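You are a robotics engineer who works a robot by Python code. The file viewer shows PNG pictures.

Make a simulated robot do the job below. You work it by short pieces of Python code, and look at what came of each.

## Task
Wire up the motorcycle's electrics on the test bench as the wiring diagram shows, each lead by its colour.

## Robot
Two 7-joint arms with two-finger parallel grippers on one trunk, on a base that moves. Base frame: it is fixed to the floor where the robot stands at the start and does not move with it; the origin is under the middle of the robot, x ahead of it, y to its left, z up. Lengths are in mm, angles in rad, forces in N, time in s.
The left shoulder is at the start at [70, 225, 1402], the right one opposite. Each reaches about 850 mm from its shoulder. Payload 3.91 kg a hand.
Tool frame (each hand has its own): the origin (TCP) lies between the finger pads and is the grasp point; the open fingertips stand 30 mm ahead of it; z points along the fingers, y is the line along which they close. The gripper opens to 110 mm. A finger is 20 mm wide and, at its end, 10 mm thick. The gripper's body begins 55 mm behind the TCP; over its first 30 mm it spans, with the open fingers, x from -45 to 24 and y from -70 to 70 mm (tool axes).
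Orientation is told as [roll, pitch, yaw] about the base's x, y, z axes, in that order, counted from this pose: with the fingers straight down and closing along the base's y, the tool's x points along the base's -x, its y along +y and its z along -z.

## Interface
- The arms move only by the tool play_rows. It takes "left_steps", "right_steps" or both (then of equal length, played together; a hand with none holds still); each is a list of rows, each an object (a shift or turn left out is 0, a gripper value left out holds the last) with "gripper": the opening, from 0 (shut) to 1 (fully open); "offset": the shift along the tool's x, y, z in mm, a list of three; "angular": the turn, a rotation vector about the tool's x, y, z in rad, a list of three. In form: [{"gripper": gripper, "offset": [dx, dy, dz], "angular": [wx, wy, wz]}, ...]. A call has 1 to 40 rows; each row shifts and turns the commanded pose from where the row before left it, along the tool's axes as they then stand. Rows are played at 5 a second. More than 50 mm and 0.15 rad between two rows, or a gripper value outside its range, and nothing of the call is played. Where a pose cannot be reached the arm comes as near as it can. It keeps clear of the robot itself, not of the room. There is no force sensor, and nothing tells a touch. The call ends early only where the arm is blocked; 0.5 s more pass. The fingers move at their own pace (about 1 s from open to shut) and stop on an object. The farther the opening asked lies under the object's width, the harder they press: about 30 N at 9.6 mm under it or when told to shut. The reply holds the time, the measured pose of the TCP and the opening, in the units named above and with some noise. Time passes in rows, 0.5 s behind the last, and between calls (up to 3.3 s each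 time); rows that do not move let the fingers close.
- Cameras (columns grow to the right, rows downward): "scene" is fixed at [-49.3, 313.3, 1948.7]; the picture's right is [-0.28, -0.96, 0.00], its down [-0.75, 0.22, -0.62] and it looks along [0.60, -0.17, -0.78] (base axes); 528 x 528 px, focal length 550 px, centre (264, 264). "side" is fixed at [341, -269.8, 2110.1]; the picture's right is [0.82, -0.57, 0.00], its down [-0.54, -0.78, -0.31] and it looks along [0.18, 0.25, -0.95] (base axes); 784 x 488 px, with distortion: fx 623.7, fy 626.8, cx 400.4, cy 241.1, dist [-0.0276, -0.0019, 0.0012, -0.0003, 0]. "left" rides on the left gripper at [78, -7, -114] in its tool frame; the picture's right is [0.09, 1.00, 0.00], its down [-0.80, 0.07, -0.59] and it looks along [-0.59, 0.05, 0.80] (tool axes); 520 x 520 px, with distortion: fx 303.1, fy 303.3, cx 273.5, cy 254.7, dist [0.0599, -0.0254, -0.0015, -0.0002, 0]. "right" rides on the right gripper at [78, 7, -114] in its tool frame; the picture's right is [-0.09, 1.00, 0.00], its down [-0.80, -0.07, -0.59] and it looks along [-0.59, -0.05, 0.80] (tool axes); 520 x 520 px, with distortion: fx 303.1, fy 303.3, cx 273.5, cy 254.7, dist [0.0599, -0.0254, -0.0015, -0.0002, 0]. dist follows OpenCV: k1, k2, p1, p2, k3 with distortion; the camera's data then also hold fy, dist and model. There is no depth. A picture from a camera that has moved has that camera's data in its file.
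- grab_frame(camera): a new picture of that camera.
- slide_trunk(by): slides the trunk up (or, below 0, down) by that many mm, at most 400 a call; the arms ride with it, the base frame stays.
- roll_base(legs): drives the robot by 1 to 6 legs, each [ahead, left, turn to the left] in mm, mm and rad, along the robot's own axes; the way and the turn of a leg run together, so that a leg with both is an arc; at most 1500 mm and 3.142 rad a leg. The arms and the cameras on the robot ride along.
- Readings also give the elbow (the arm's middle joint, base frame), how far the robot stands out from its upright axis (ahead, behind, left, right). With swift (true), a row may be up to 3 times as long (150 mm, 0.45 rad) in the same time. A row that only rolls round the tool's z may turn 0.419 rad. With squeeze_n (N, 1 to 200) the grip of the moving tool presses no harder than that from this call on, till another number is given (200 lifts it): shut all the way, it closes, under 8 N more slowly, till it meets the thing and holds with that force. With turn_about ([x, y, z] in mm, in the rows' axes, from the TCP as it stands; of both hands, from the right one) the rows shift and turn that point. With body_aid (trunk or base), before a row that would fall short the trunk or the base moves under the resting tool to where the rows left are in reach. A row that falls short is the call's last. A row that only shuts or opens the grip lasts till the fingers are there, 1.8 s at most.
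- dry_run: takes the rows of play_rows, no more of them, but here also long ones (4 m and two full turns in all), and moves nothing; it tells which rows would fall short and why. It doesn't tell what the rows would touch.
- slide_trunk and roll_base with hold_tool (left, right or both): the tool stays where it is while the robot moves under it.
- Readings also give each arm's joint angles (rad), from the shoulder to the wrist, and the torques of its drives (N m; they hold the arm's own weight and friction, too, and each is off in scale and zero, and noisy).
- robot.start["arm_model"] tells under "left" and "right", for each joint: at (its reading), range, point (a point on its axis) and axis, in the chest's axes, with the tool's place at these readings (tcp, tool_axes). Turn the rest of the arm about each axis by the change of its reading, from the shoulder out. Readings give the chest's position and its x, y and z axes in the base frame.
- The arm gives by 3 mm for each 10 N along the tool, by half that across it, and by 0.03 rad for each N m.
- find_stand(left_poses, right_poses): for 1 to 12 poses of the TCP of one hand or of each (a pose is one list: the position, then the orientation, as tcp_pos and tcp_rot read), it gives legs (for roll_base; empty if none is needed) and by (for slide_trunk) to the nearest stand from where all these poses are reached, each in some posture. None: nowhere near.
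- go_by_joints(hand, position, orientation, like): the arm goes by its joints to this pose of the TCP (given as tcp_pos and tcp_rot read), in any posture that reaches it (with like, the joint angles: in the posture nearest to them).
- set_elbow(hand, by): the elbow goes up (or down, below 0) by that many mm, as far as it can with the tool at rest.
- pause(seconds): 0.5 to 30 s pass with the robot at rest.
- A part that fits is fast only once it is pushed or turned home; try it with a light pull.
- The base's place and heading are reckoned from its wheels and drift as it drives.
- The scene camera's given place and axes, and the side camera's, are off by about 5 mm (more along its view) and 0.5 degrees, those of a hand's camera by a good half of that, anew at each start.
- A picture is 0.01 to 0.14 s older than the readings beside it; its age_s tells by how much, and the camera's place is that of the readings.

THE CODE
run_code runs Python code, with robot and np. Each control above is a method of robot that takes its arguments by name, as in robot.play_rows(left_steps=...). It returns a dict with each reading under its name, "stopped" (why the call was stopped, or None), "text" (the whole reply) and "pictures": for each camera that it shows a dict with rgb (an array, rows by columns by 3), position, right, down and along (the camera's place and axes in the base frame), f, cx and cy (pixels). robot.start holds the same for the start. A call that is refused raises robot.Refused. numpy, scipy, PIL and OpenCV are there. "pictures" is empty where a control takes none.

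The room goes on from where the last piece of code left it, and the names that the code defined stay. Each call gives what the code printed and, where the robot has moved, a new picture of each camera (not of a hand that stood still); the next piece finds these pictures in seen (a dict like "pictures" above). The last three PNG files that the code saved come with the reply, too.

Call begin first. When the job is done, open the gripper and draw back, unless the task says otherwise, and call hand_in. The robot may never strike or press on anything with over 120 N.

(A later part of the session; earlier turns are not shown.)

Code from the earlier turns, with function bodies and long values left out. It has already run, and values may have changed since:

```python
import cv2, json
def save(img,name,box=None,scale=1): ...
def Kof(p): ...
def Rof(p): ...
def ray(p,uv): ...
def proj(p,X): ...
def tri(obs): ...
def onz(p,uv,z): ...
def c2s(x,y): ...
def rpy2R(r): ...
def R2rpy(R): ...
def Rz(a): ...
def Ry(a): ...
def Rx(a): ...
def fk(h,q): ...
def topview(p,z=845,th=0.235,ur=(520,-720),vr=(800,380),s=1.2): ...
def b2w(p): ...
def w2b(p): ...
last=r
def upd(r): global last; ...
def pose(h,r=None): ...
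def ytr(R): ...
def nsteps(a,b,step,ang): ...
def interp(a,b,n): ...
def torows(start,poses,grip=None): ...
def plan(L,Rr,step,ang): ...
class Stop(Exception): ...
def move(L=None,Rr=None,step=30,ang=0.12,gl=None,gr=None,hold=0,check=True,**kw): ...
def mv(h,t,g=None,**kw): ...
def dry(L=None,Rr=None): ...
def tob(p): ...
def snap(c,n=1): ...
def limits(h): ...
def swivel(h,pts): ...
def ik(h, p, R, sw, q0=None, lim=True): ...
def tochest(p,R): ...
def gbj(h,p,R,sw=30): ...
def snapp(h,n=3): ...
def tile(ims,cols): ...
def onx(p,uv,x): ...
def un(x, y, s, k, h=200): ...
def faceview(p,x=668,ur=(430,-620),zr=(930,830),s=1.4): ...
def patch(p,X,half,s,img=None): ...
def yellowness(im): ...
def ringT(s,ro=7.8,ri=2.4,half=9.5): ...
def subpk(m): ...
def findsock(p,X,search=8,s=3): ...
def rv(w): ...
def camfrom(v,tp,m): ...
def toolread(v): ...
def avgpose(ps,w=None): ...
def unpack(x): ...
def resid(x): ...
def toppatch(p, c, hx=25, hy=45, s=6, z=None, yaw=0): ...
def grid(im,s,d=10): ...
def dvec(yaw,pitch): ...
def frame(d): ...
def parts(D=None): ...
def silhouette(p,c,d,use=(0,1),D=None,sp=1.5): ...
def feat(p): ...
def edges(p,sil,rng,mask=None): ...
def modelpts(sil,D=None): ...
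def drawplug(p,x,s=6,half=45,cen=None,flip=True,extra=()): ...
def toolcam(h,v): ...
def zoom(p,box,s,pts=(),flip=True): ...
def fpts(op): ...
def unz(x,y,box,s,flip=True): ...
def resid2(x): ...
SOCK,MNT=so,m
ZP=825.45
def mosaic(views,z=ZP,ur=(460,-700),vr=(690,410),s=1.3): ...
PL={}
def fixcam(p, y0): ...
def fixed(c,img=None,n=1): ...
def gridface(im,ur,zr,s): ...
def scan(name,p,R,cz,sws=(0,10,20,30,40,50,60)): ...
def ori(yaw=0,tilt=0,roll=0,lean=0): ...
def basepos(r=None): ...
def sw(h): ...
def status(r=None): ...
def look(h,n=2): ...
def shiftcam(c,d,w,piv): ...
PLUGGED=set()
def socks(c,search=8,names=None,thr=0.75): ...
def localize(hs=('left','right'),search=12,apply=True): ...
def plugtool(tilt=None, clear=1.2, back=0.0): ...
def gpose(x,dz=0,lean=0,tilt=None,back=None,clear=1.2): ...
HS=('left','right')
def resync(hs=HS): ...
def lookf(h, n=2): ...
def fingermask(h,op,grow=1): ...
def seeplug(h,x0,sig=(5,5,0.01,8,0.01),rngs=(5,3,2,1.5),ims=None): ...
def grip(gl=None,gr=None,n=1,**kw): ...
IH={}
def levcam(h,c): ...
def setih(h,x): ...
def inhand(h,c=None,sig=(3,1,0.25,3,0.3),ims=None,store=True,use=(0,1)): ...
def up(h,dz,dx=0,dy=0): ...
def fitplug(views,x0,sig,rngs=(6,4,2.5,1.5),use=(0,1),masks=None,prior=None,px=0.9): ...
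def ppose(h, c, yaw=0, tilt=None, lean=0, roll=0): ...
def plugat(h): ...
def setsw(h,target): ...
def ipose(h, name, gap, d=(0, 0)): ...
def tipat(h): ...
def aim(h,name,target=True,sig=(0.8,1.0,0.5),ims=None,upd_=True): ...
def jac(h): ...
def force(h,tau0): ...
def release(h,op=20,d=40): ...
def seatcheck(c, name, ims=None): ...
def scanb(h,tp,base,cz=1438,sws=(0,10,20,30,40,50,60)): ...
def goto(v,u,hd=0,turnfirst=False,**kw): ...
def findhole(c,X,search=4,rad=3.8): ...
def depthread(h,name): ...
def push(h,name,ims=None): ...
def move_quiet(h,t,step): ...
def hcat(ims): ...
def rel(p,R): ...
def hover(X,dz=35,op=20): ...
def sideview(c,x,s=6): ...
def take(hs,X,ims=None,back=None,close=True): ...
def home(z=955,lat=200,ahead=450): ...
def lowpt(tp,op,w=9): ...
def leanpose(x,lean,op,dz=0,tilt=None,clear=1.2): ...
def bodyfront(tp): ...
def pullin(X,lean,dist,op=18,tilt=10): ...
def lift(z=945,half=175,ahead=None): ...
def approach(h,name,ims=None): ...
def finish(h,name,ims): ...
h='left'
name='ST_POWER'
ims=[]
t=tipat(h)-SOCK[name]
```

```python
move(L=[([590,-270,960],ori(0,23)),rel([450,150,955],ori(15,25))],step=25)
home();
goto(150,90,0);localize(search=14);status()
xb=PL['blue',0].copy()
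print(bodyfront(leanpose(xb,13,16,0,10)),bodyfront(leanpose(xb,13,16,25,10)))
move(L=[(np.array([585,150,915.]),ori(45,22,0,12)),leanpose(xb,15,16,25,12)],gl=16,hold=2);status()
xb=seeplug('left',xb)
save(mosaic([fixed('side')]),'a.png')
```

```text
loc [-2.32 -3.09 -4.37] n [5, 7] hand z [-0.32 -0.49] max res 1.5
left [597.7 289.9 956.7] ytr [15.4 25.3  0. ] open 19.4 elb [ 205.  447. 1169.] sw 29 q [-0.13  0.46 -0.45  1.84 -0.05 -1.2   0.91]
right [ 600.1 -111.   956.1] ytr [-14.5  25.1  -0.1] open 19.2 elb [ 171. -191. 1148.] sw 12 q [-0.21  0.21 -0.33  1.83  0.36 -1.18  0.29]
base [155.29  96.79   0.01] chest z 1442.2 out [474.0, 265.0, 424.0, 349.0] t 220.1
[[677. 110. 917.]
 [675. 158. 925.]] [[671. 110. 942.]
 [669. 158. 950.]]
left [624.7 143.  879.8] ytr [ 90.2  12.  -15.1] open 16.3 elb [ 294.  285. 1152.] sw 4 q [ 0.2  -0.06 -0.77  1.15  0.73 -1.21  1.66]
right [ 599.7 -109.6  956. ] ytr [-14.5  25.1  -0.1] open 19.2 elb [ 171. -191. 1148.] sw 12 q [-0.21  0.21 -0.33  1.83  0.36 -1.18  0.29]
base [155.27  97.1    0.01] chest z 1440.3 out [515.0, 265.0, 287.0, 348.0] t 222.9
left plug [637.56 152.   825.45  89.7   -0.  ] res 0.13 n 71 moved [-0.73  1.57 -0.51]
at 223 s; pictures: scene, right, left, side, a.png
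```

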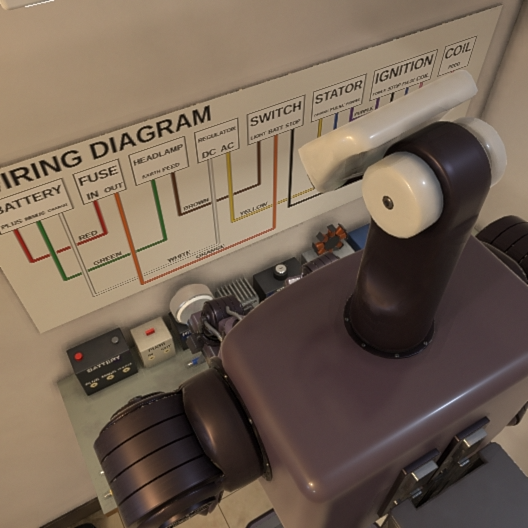

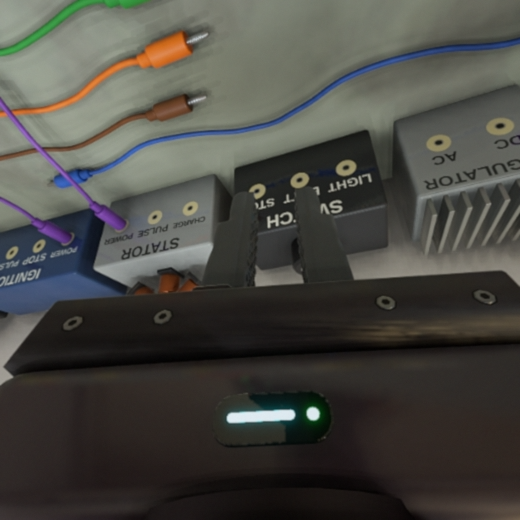

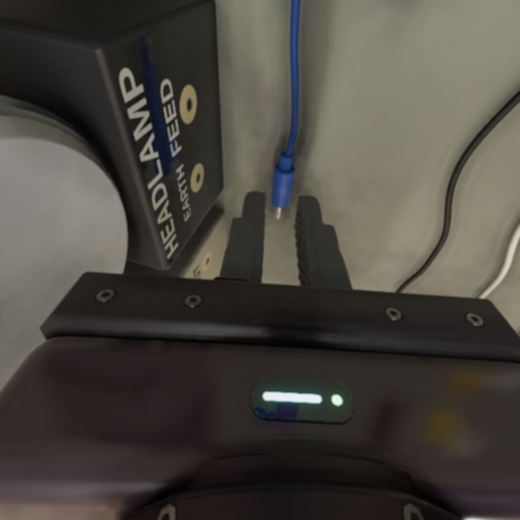

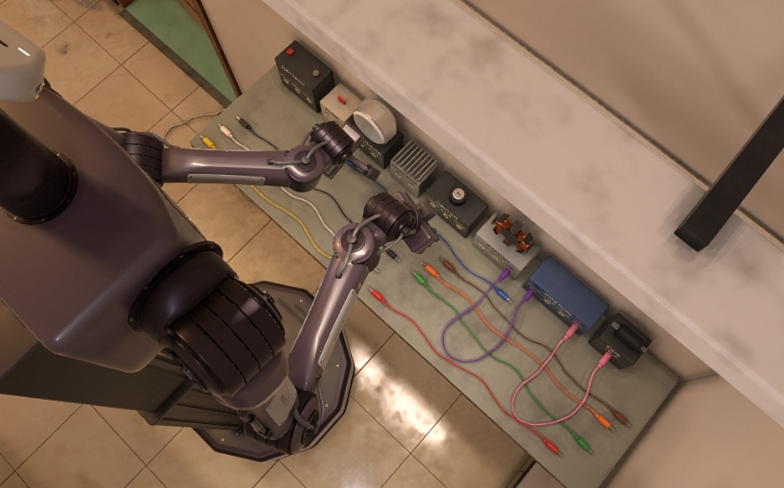

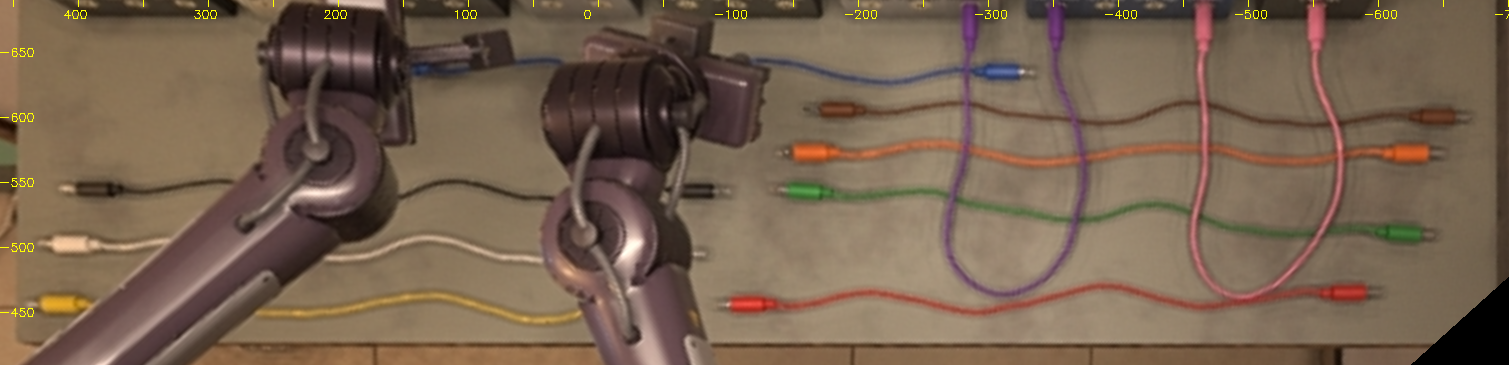

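```python
Y=pullin({'left':xb},14,45,op=16,tilt=10)
move(L=gpose(Y['left'],28,6),gl=19,hold=1);status()
c=look('left')
save(sideview(c,Y['left']),'a.png')
def findplug(h,x0,dy=(-15,0,15),dxy=5,sig=(6,6,0.01,12,0.01)):
    c=lookf(h);M=[fingermask(h,last[h+'_opening'])];best=None
    for a in dy:
        for b in (-dxy,0,dxy):
            x1=np.array(x0,float);x1[3]+=a;x1[:3]+=b*frame(dvec(x0[3],0))[:,1]
            xx,e,n=fitplug([c],x1,sig,rngs=(6,4,2.5,1.5),masks=M)
            if xx is None: continue
            sil=silhouette(c,xx[:3],dvec(*xx[3:5]));t,ok,st=edges(c,sil,1.5,M[0]);sc_=(np.minimum(st,0.15)*ok*np.exp(-t**2)).sum()/len(sil)
            if best is None or sc_>best[0]: best=(sc_,xx,e,n)
    print(h,'found',best[1],'score %.3f res %.2f n %d'%(best[0],best[2],best[3]))
    return best[1],drawplug(c,best[1],4,55)
xb,im=findplug('left',Y['left']+[0,0,0,10,0]);save(hcat([sideview(c,Y['left']),im]),'a.png')
```

```text
left front [[674.0, 111.0, 918.0], [672.0, 159.0, 926.0]]
left plug [637.73 151.79 825.45  89.91  -0.  ] res 0.18 n 75 moved [ 0.17 -0.21  0.21]
left [590.5 141.9 879.3] ytr [89.7 19.8 -5.8] open 19.4 elb [ 320.  284. 1162.] sw 11 q [ 0.3  -0.06 -0.95  1.06  0.86 -1.46  1.65]
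right [ 599.6 -109.6  955.9] ytr [-14.4  25.1  -0.1] open 19.2 elb [ 171. -191. 1148.] sw 12 q [-0.21  0.21 -0.33  1.83  0.36 -1.18  0.29]
base [155.27  97.1    0.01] chest z 1440.3 out [490.0, 265.0, 287.0, 348.0] t 230.5
left found [594.75 150.3  825.45  96.27  -0.  ] score 0.137 res 0.26 n 73
at 231 s; pictures: scene, left, side, a.png
```

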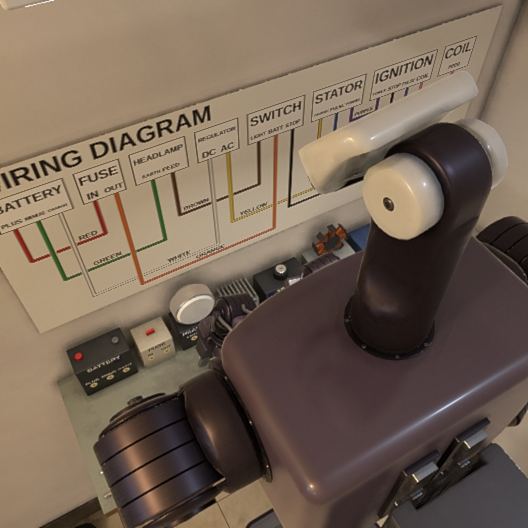

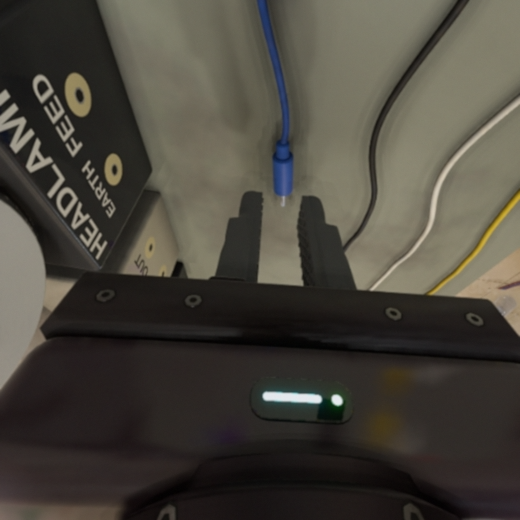

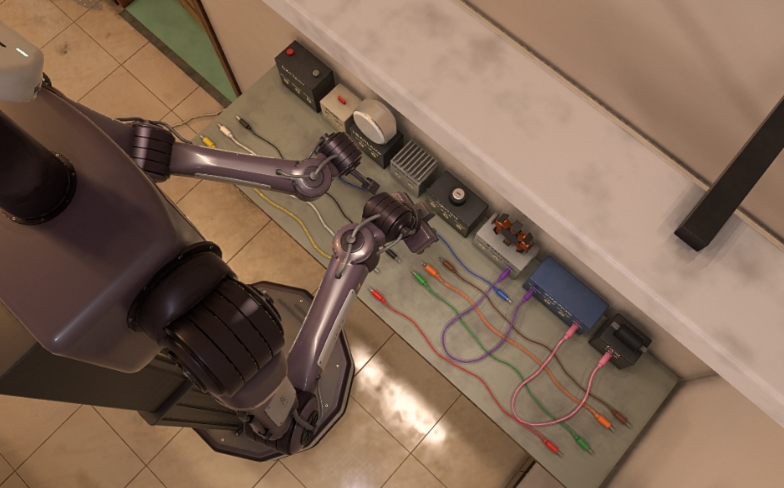

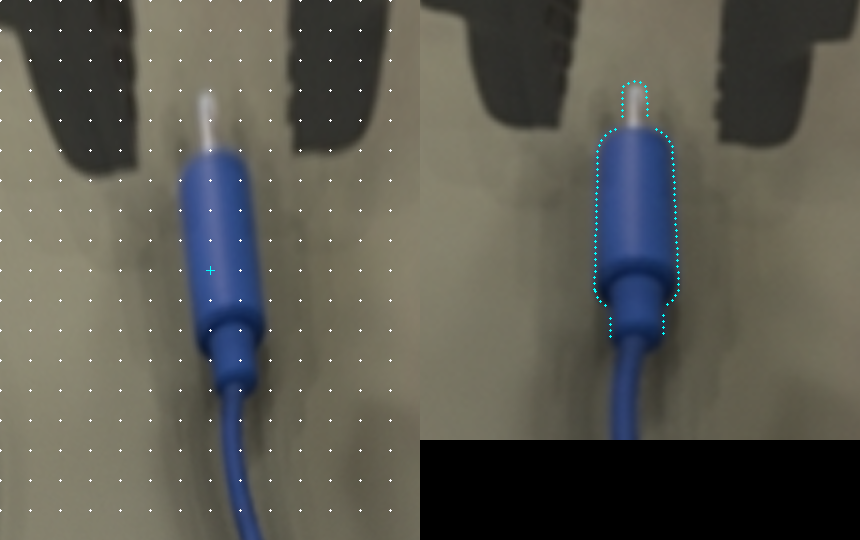

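```python
dry(L=[gpose(xb,8),gpose(xb,0)])
ims=[];take(['left'],{'left':xb},ims);status()
a=plugat('left')
move(L=[ppose('left',a+[0,4,8],94,lean=2),ppose('left',[578,250,842],93,lean=5),ppose('left',[575,378,842],90,lean=5)],step=12,hold=1);status()
c=look('right');s_=fixed('side')
save(mosaic([s_]),'a.png')
```

```text
every row is in reach
left plug [593.24 151.36 825.45  96.22  -0.  ] res 0.21 n 69 moved [-1.52  1.06 -0.06]
left plug [594.31 151.11 825.45  96.33  -0.  ] res 0.22 n 67 moved [ 1.07 -0.25  0.11]
  corner above bench 1.1 IH [  9.6   -0.63 -26.72   0.15   0.01]
open 10.3 19.2
left inhand [  9.42   0.16 -26.8    0.11  -0.04] res 0.39 n 67 chg [-0.18  0.16 -0.08  0.11 -0.06]
left [595.8 140.8 852.3] ytr [96.2 20.   0.2] open 10.3 elb [ 335.  271. 1167.] sw 10 q [ 0.34 -0.11 -0.82  0.9   0.43 -1.48  2.03]
right [ 599.6 -109.7  955.9] ytr [-14.5  25.1  -0.1] open 19.2 elb [ 171. -191. 1148.] sw 12 q [-0.21  0.21 -0.33  1.83  0.36 -1.18  0.29]
base [155.27  97.1    0.01] chest z 1440.2 out [505.0, 265.0, 285.0, 348.0] t 234.0
left [574.1 368.  867.6] ytr [89.9 20.1 -5.1] open 10.0 elb [ 231.  406. 1153.] sw 26 q [-0.03  0.32 -0.45  1.46  0.37 -1.35  1.7 ]
right [ 599.5 -109.5  956. ] ytr [-14.4  25.1  -0.1] open 19.2 elb [ 171. -191. 1148.] sw 12 q [-0.21  0.21 -0.33  1.83  0.36 -1.18  0.29]
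base [155.27  97.1    0.01] chest z 1441.3 out [474.0, 265.0, 386.0, 347.0] t 239.2
at 239 s; pictures: scene, left, side, a.png
```

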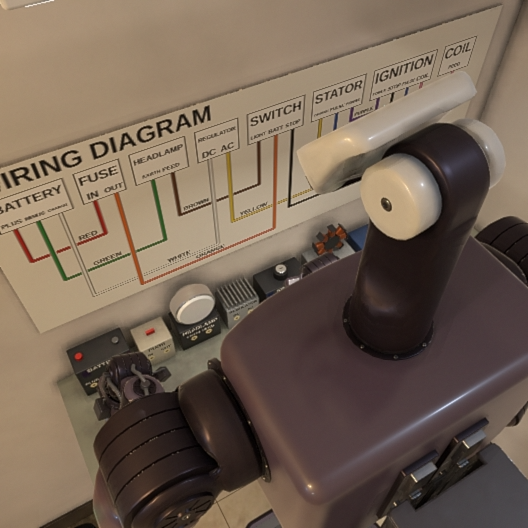

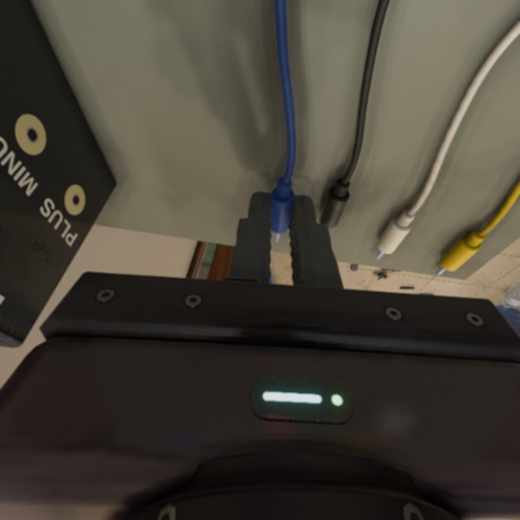

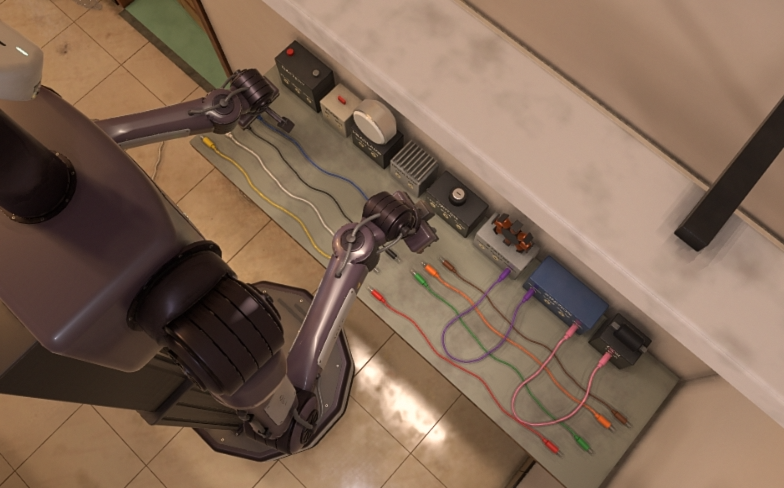

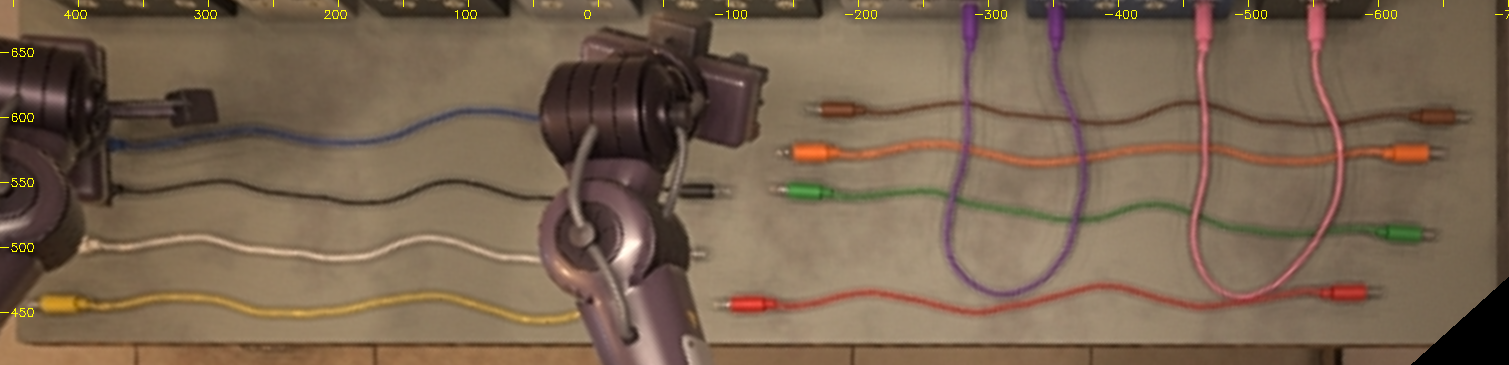

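```python
COL={'red':(200,45,35),'green':(50,140,55),'white':(225,220,205),'orange':(230,115,35),'brown':(115,65,40),'yellow':(215,180,30),'black':(40,38,38),'blue':(45,85,170),'purple':(115,50,160),'pink':(225,115,150)}
def coarse(c,color,x0,rad=30,yaws=range(-30,31,6)):
    s=2;im=toppatch(c,[x0[0],x0[1],ZP],hx=rad+30,hy=rad+30,s=s).astype(np.float32)
    bg=np.median(im[im.sum(2)>0].reshape(-1,3),0)
    if color in ('white','black'):
        l=im.mean(2)/bg.mean();sat=np.abs(im/(im.mean(2,keepdims=True)+8)-bg/bg.mean()).sum(2)
        f=(np.clip((l-1.15)/0.3,0,1) if color=='white' else np.clip((0.62-l)/0.2,0,1)*(im.sum(2)>0))*(sat<0.55)
    else:
        ch=lambda a:a/(a.sum(-1,keepdims=True)+10)
        t=np.array(COL[color],float);d1=np.linalg.norm(ch(im)-ch(t),axis=2);d0=np.linalg.norm(ch(im)-ch(bg),axis=2)
        f=np.clip((d0-d1)/np.linalg.norm(ch(t)-ch(bg))*1.2+0.4,0,1)
    g=(np.arange(-26*s,26*s+1))/s;Yy,Xx=np.meshgrid(-g,-g);best=None
    for a in yaws:
        d=dvec(x0[3]+a,0);al=Xx*d[0]+Yy*d[1];ac=np.abs(-Xx*d[1]+Yy*d[0])
        T=np.where((ac<6)&(al>-13)&(al<14),1.,np.where((ac<3.5)&(al>-21)&(al<=-13),1.,np.where((ac<10)&(al>-21)&(al<20),-0.7,0))).astype(np.float32)
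        m=cv2.matchTemplate(f.astype(np.float32),T,cv2.TM_CCORR)/T[T>0].sum();j,i=np.unravel_index(m.argmax(),m.shape)
        if best is None or m[j,i]>best[0]: best=(m[j,i],x0[0]+rad+30-(j+26*s)/s,x0[1]+rad+30-(i+26*s)/s,x0[3]+a)
    print('coarse',color,np.array(best));return np.array([best[1],best[2],ZP,best[3],0])
xr=coarse(c,'blue',[612,-82,ZP,-85,0])
xr,im=findplug('right',xr,dy=(-6,0,6),dxy=2)
save(hcat([grid(toppatch(c,[610,-80,ZP],50,80,4),4),im]),'a.png')
```

```text
coarse blue [  0.91 614.   -82.   -85.  ]
right found [614.33 -83.54 825.45 -84.54  -0.  ] score 0.140 res 0.16 n 82
at 239 s; pictures: a.png
```

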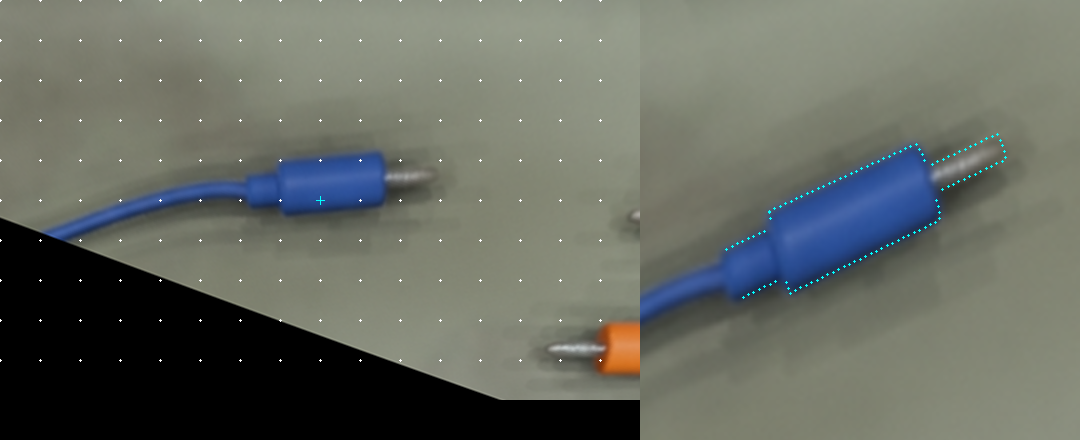

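```python
print(bodyfront(gpose(xr)))
move(Rr=[(np.array([575,-75,915.]),ori(-45,22,0,12)),gpose(xr,28,7)],gr=19,hold=2)
xr=seeplug('right',xr)
ims=[];take(['right'],{'right':xr},ims);status()
a,b=plugat('left'),plugat('right');print(a,b)
move(Rr=ppose('right',b+[-3,2,6],-85),step=3)
move(Rr=ppose('right',[590,b[1]+2,842],-88,lean=5),step=8)
lift(ahead=440);status()
for h in HS: inhand(h,sig=(1,0.5,0.2,0.4,0.2),ims=ims)
save(hcat(ims),'a.png')
```

```text
[[672. -73. 913.]
 [670. -58. 955.]]
right plug [614.34 -83.1  825.45 -84.32  -0.  ] res 0.10 n 74 moved [0.01 0.44 0.22]
right plug [613.86 -83.2  825.45 -84.15  -0.  ] res 0.14 n 74 moved [-0.48 -0.1   0.16]
right plug [614.27 -83.34 825.45 -84.2   -0.  ] res 0.16 n 74 moved [ 0.42 -0.13 -0.04]
  corner above bench 1.2 IH [  9.92   0.2  -26.87   0.04   0.01]
open 10.0 9.9
right inhand [ 10.37  -0.22 -26.92  -0.43  -0.01] res 0.30 n 74 chg [ 0.45 -0.22 -0.04 -0.43 -0.02]
left [573.5 369.3 867.1] ytr [89.9 20.  -5.1] open 10.0 elb [ 234.  406. 1153.] sw 26 q [-0.03  0.32 -0.45  1.46  0.37 -1.35  1.7 ]
right [612.3 -72.3 851.1] ytr [-84.4  19.9   0. ] open 9.9 elb [ 310.  -81. 1160.] sw -9 q [ 0.23 -0.14 -0.43  0.96  1.05 -1.16  0.93]
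base [155.27  97.1    0.01] chest z 1441.2 out [517.0, 265.0, 386.0, 286.0] t 245.8
[575. 378. 842.] [613.9  -83.83 825.41]
left [585.2 320.3 970.1] ytr [15.  25.  -0.2] open 10.0 elb [ 194.  472. 1186.] sw 37 q [-0.17  0.56 -0.35  1.92 -0.37 -1.19  1.18]
right [582.2 -22.9 970.1] ytr [-15.1  25.3   0.3] open 9.8 elb [ 219. -195. 1148.] sw 14 q [-0.06  0.26 -0.73  1.81  0.8  -1.26  0.23]
base [155.27  97.1    0.01] chest z 1440.8 out [458.0, 265.0, 456.0, 360.0] t 253.7
left inhand [  9.07   0.33 -26.81   0.18  -0.03] res 0.35 n 66 chg [-0.35  0.17 -0.01  0.07  0.02]
right inhand [  9.92  -0.11 -26.91  -0.6    0.02] res 0.42 n 74 chg [-0.45  0.11  0.   -0.17  0.03]
at 254 s; pictures: scene, right, left, side, a.png
```

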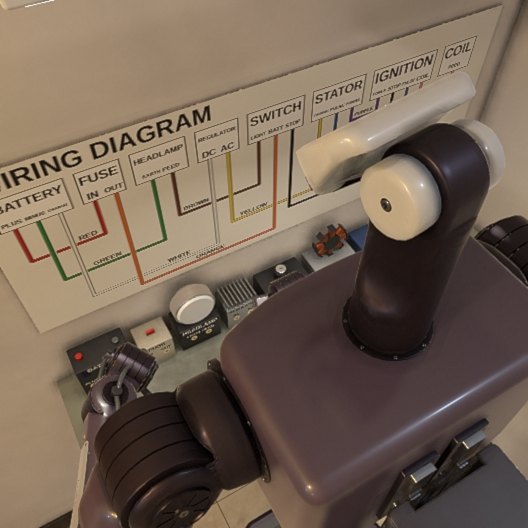

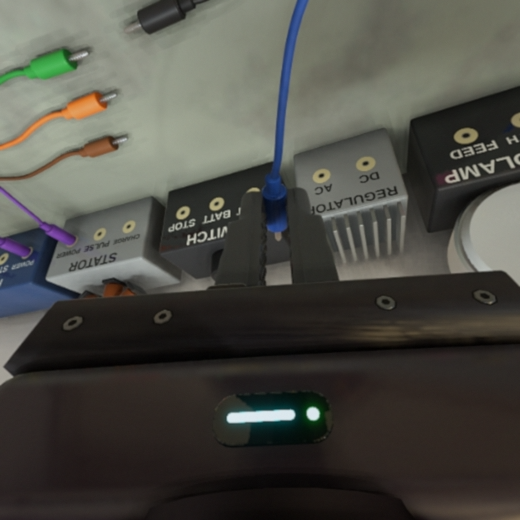

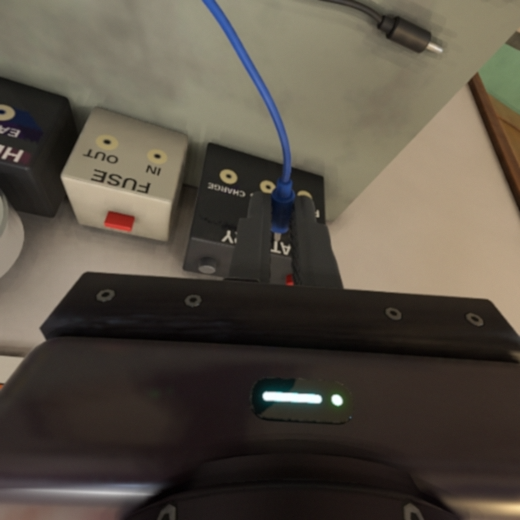

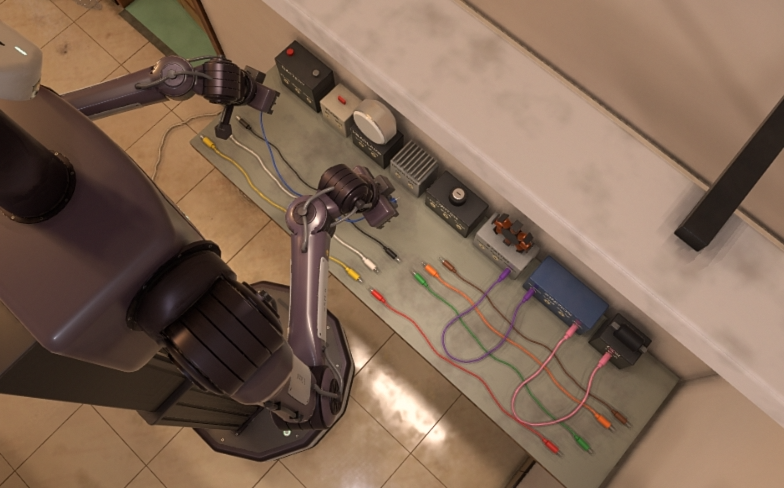

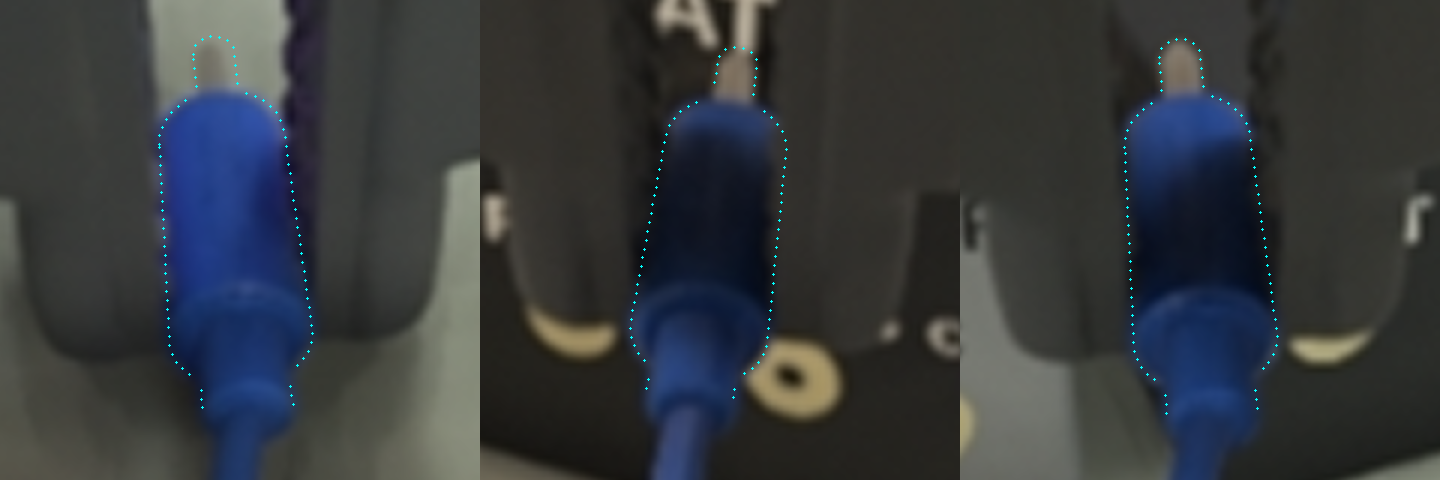

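```python
goto(128,-220,0);localize(search=14);status()
h='right';name='IG_PULSE'
move(L=[ppose('left',[585,-90,950],10,tilt=24),ppose('left',[590,-105,945],5,tilt=23)],Rr=[ppose('right',[610,-426,915],0,tilt=21),ipose(h,name,20)],step=15,hold=2);status()
ims=[];approach(h,name,ims)
t=tipat(h)-SOCK[name];assert np.abs(t[1:]).max()<1.2
finish(h,name,ims);save(hcat(ims),'a.png')
```

```text
loc [-0.52  3.8   0.58] n [10, 2] hand z [0.38 0.32] max res 1.2
left [555.8   1.3 970.2] ytr [14.9 25.2  0.1] open 10.0 elb [ 167.  155. 1185.] sw 37 q [-0.17  0.56 -0.35  1.92 -0.36 -1.19  1.19]
right [ 553.6 -342.4  969. ] ytr [-15.2  25.    0. ] open 10.5 elb [ 190. -516. 1149.] sw 15 q [-0.05  0.27 -0.74  1.81  0.81 -1.27  0.23]
base [ 122.21 -223.17   -0.  ] chest z 1441.7 out [457.0, 265.0, 456.0, 362.0] t 256.5
left [ 579.8 -105.9  971.1] ytr [ 4.8 23.1 -0.2] open 10.0 elb [ 224.  113. 1164.] sw 28 q [ 0.05  0.41 -0.59  1.8  -0.34 -1.28  1.1 ]
right [ 619.8 -423.8  882.3] ytr [ 0.4 20.2 -0.2] open 10.1 elb [ 196. -441. 1143.] sw -2 q [-0.04 -0.02 -0.07  1.44  0.08 -1.05 -0.03]
base [ 122.21 -223.17   -0.  ] chest z 1441.6 out [521.0, 265.0, 410.0, 281.0] t 259.5
right inhand [ 10.17  -0.04 -26.92  -0.11   0.03] res 0.48 n 74 chg [ 0.25  0.07 -0.01 -0.11  0.01]
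right IG_PULSE corr [0.78 1.28 0.29] read [-0.54  1.39  0.19] n 1 hole 0.99 maxres 0.9 tip-sock [-18.89   1.41   0.39]
right IG_PULSE corr [-0.23  0.14  0.02] read [-1.89 -0.76  0.33] n 1 hole 0.98 maxres 0.4 tip-sock [-10.3    0.24  -0.07]
right IG_PULSE corr [-0.21 -0.31 -0.32] read [-1.3   0.17  0.28] n 2 hole 0.98 maxres 1.5 tip-sock [-7.31 -0.36 -0.46]
right IG_PULSE corr [-0.73  0.78 -0.41] read [-2.3   0.38  0.03] n 1 hole None maxres 1.8 tip-sock [-3.64  0.79 -0.28]
 gap -0.5 depth 0.8 side [0.4 0.7] F [-0.9 -0.6 -0.2] slip -0.0
 gap -6.0 depth 4.3 side [-0.1 -0.5] F [ 6.6 -0.7 -1.5] slip -0.2
 gap -13.0 depth 9.1 side [-0.2 -0.9] F [ 8.3 -1.  -0.3] slip -0.2
 gap -19.0 depth 14.2 side [ 1. -1.] F [12.1 -1.1 -1.6] slip -0.7
 gap -21.0 depth 14.2 side [ 1. -1.] F [17.3 -1.  -6.1] slip -0.7
 gap -14.3 depth 13.9 side [ 0.2 -1.6] F [ 0.9 -1.3  3.3] slip -0.7
open 10.0 19.1
IG_PULSE body gap 0.75 dy 0.07 [-0.2  -0.03] res 0.36 64 1
at 271 s; pictures: scene, right, left, side, a.png
```

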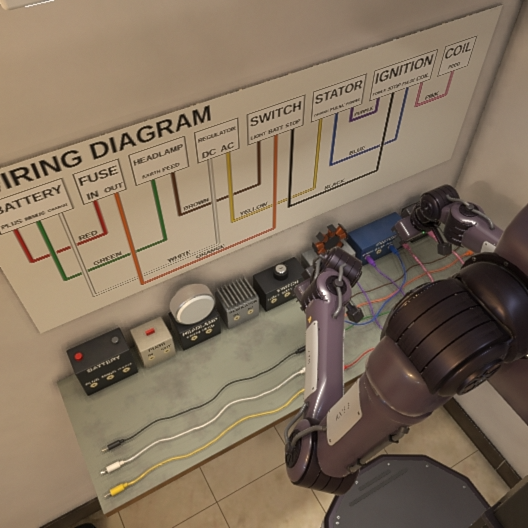

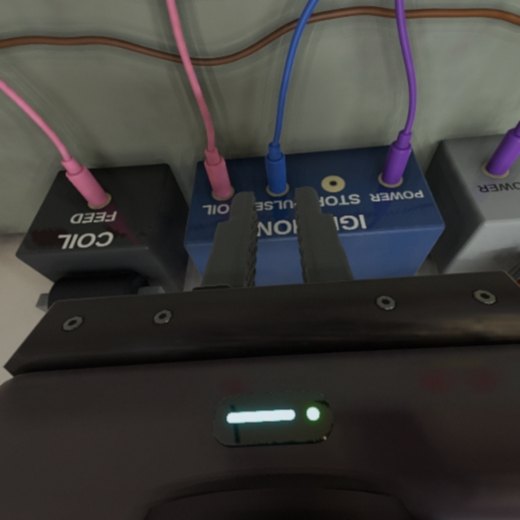

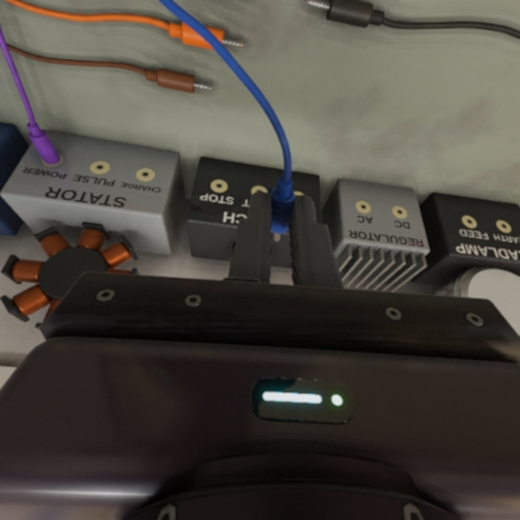

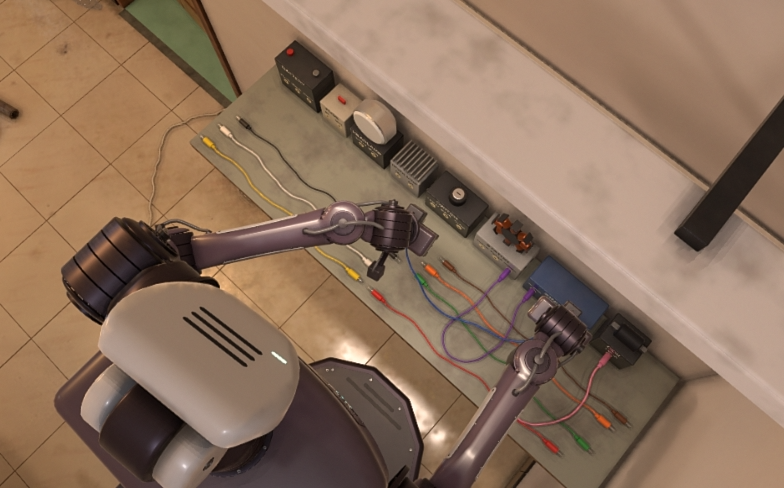

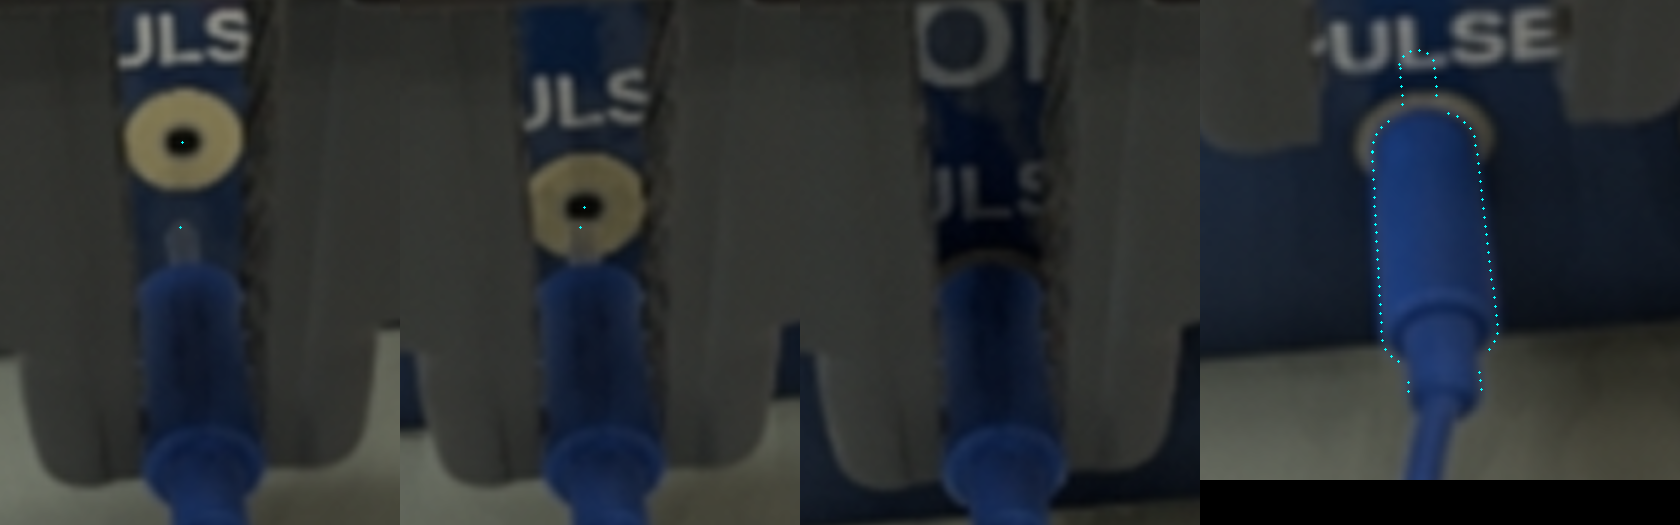

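```python
move(Rr=[([590,-440,965],ori(0,22)),([490,-470,975],ori(0,27))],step=25);status()
h='left';name='ST_PULSE'
mv(h,[ppose(h,[600,-248,955],0,tilt=24),ppose(h,[620,-250,890],0,tilt=21),ipose(h,name,20)],step=18,hold=2);status()
ims=[];approach(h,name,ims)
t=tipat(h)-SOCK[name];assert np.abs(t[1:]).max()<1.2
finish(h,name,ims)
move(L=[([590,-235,960],ori(0,23)),rel([450,150,955],ori(15,25))],step=25)
home();goto(40,170,0);localize(search=14);status()
save(hcat(ims),'a.png');save(mosaic([fixed('side')]),'b.png')
```

```text
left [ 580.6 -105.2  970.5] ytr [ 4.9 23.  -0.3] open 10.0 elb [ 227.  110. 1164.] sw 28 q [ 0.05  0.41 -0.59  1.79 -0.34 -1.28  1.1 ]
right [ 489.3 -469.5  976.5] ytr [ 0.  26.9 -0.3] open 19.1 elb [  44. -414. 1180.] sw -4 q [-0.57 -0.12  0.13  2.12 -0.11 -1.06 -0.08]
base [ 122.21 -223.17   -0.  ] chest z 1441.7 out [480.0, 265.0, 409.0, 303.0] t 273.4
left [ 622.4 -249.6  880.7] ytr [-0.4 19.9 -0.5] open 10.0 elb [ 327.    3. 1171.] sw 29 q [ 0.41  0.06 -0.95  1.11 -0.19 -1.08  1.12]
right [ 489.  -470.   976.5] ytr [ 0.  26.9 -0.3] open 19.1 elb [  44. -414. 1180.] sw -4 q [-0.58 -0.12  0.13  2.12 -0.11 -1.06 -0.08]
base [ 122.21 -223.17   -0.  ] chest z 1442.2 out [522.0, 265.0, 306.0, 303.0] t 277.6
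left inhand [  8.95   0.19 -26.86   0.03  -0.06] res 0.44 n 68 chg [-0.12 -0.14 -0.06  0.03 -0.03]
left ST_PULSE corr [ 0.23 -0.42  0.29] read [-0.13  1.29 -0.84] n 4 hole 0.89 maxres 1.6 tip-sock [-19.9   -0.89   0.21]
left ST_PULSE corr [-0.18  0.09  0.06] read [-0.57  1.03  0.31] n 3 hole 0.81 maxres 0.4 tip-sock [-10.12   0.2    0.15]
left ST_PULSE corr [ 0.65  0.47 -0.4 ] read [-0.12  2.16  0.23] n 3 hole 0.83 maxres 1.3 tip-sock [-6.33  0.38 -0.37]
left ST_PULSE corr [-0.58 -0.35 -0.22] read [-1.37  0.58 -0.19] n 3 hole None maxres 1.7 tip-sock [-3.66 -0.41 -0.32]
 gap -0.5 depth 0.3 side [-0.   0.8] F [-0.7 -0.3 -0.4] slip 0.2
 gap -6.0 depth 4.7 side [0.4 0.2] F [ 6.1 -2.5 -3.6] slip 0.2
 gap -13.0 depth 8.1 side [-0.   0.4] F [11.  -2.2 -3.7] slip -0.1
 gap -19.0 depth 13.7 side [0.4 0.2] F [12.1 -2.1 -3.7] slip -0.3
 gap -21.0 depth 13.6 side [0.5 0. ] F [16.  -1.4 -4.4] slip -0.2
 gap -23.0 depth 13.4 side [ 0.5 -0. ] F [21.8 -3.7 -7. ] slip -0.3
 gap -13.9 depth 13.7 side [1.  0.7] F [ 3.  -0.6 -0.8] slip -0.2
open 19.2 19.1
ST_PULSE body gap 0.54 dy 0.06 [-0.16 -0.03] res 0.13 60 4
loc [ 0.79 -6.72 -1.73] n [4, 5] hand z [-0.32  0.05] max res 0.8
left [488.6 374.2 955.6] ytr [15.2 24.9  0.1] open 19.2 elb [ 117.  547. 1182.] sw 38 q [-0.03  0.56 -0.51  1.82 -0.33 -1.2   1.24]
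right [488.3 -26.9 956. ] ytr [-14.6  25.2  -0.4] open 19.1 elb [  65.  -73. 1144.] sw 3 q [-0.22  0.08 -0.28  1.81  0.53 -1.15  0.02]
base [ 39.16 166.92   0.01] chest z 1442.3 out [476.0, 265.0, 458.0, 298.0] t 296.8
at 297 s; pictures: scene, right, left, side, a.png, b.png
```

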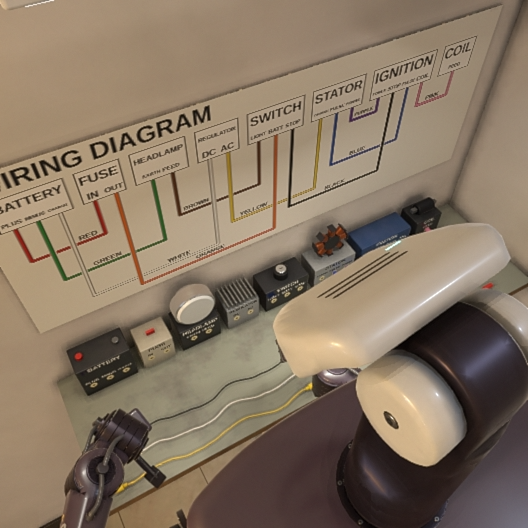

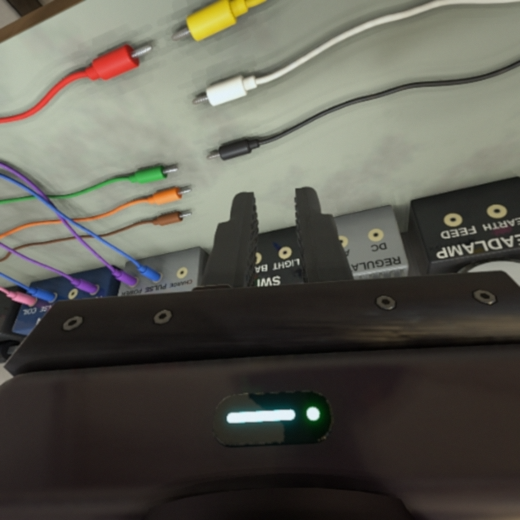

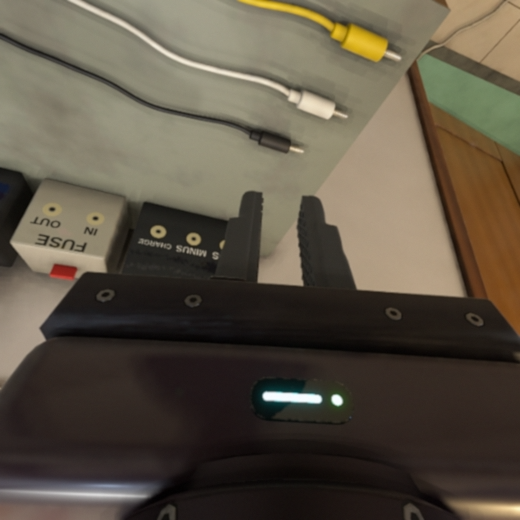

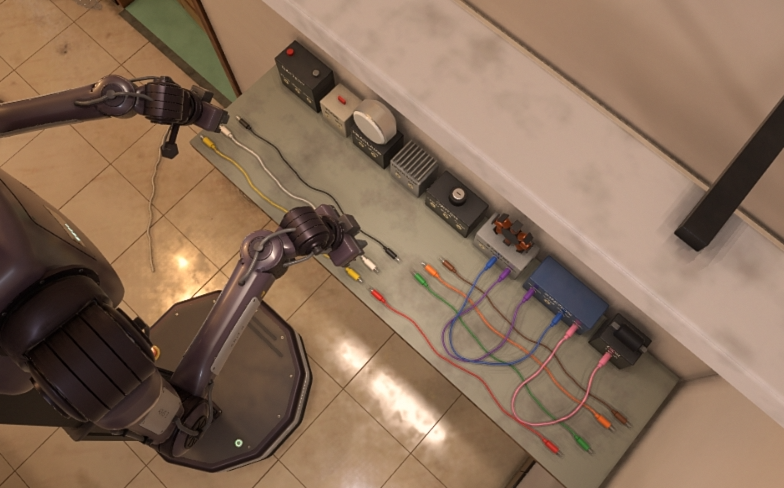

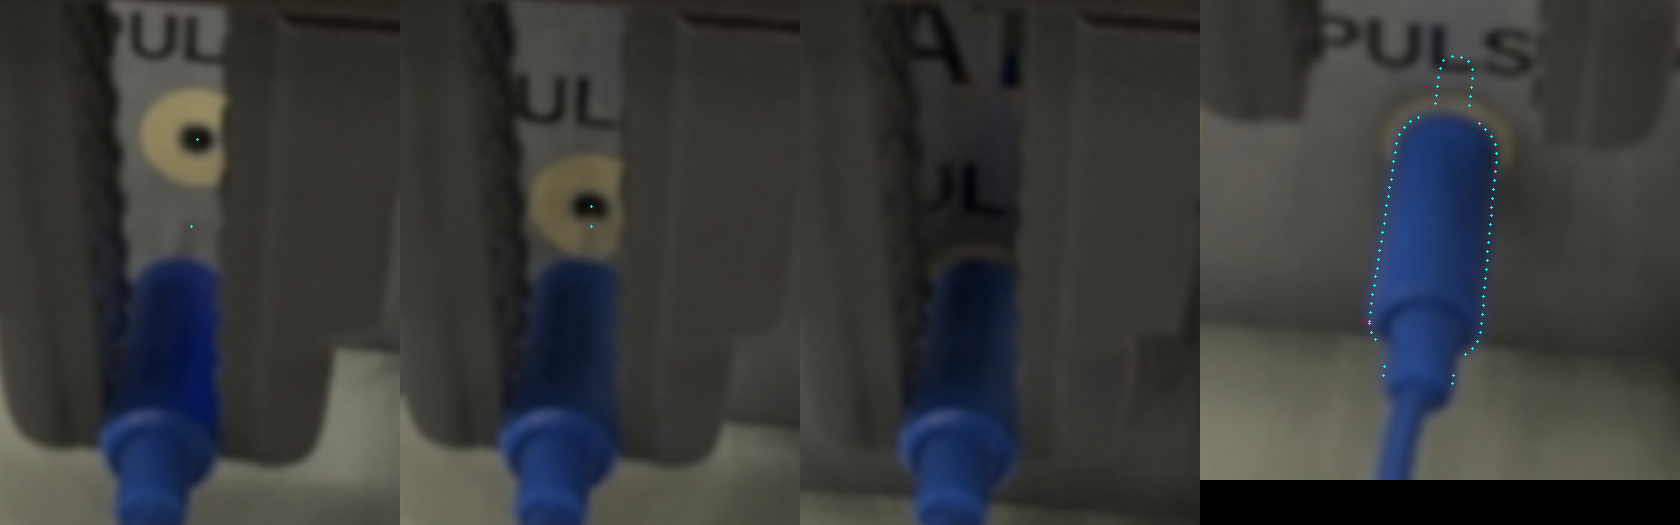

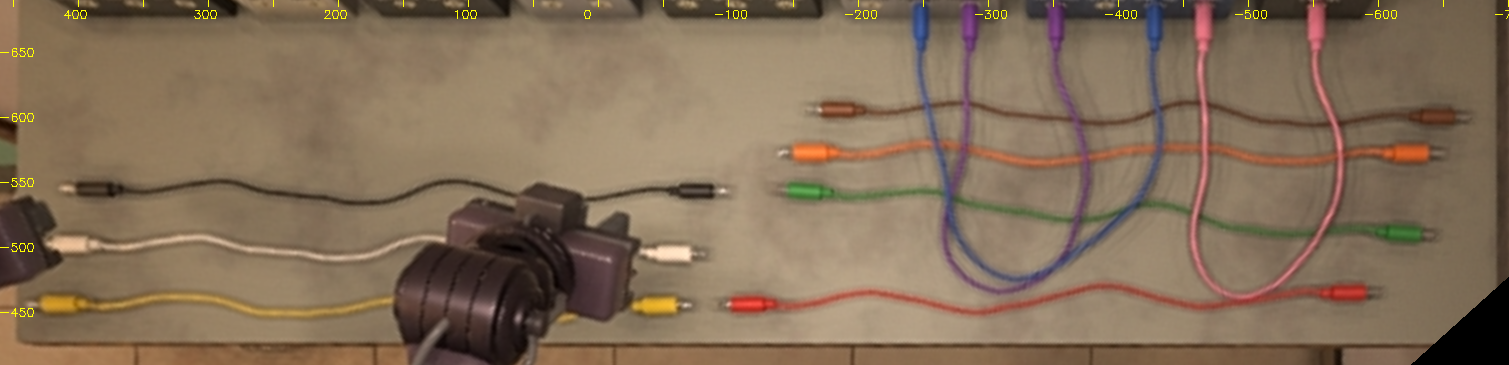

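```python
setsw('right',25)
X=[np.array([502,404,ZP,89,0]),np.array([495,-58.5,ZP,-90.5,0])]
hover(X,30,18)
X={h:seeplug(h,X[k]) for k,h in enumerate(HS)}
ims=[];take(HS,X,ims)
lift(ahead=450);status()
for h in HS: inhand(h,sig=(1,0.5,0.2,0.4,0.2),ims=ims)
save(hcat(ims),'a.png')
```

```text
setsw right dz 17.3 [-0.16  0.4  -0.4   1.83  0.02 -1.2   0.76] 0.0 0.68
 now 22 [476.0, 265.0, 454.0, 396.0]
left plug [502.15 401.82 825.45  89.39  -0.  ] res 0.17 n 68 moved [ 0.15 -2.18  0.39]
right plug [495.81 -59.35 825.45 -91.08  -0.  ] res 0.21 n 75 moved [ 0.81 -0.85 -0.58]
left plug [501.93 401.25 825.45  89.09  -0.  ] res 0.35 n 70 moved [-0.22 -0.57 -0.29]
right plug [495.96 -59.78 825.45 -90.93  -0.  ] res 0.21 n 73 moved [ 0.15 -0.43  0.15]
left plug [502.83 401.21 825.45  89.06   0.  ] res 0.37 n 67 moved [ 0.9  -0.04 -0.04]
  corner above bench 0.9 IH [  9.82  -1.07 -26.58  -0.12   0.04]
right plug [496.21 -60.55 825.45 -90.86  -0.  ] res 0.26 n 72 moved [ 0.25 -0.77  0.07]
  corner above bench 1.8 IH [ 10.83   0.2  -27.42   0.06  -0.05]
open 10.6 10.7
left inhand [  9.85   0.13 -26.57   0.23   0.06] res 0.35 n 61 chg [0.03 0.13 0.01 0.23 0.01]
right inhand [ 11.62  -0.17 -27.45  -0.33  -0.06] res 0.32 n 71 chg [ 0.8  -0.17 -0.02 -0.33 -0.01]
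left [477.1 342.1 970.4] ytr [15.1 25.2 -0.1] open 10.0 elb [ 115.  538. 1179.] sw 34 q [-0.04  0.54 -0.58  1.88 -0.19 -1.27  1.17]
right [474.7  -0.9 972.1] ytr [-15.3  25.    0.1] open 10.3 elb [  83. -157. 1159.] sw 21 q [-0.16  0.37 -0.52  1.9   0.34 -1.27  0.55]
base [ 39.26 166.89   0.01] chest z 1442.6 out [464.0, 265.0, 447.0, 397.0] t 312.0
left inhand [ 10.12   0.06 -26.58   0.25   0.04] res 0.34 n 49 chg [ 0.27 -0.07 -0.01  0.01 -0.01]
right inhand [ 11.71  -0.12 -27.47  -0.4   -0.06] res 0.49 n 69 chg [ 0.08  0.05 -0.02 -0.07  0.  ]
at 312 s; pictures: scene, right, left, side, a.png
```

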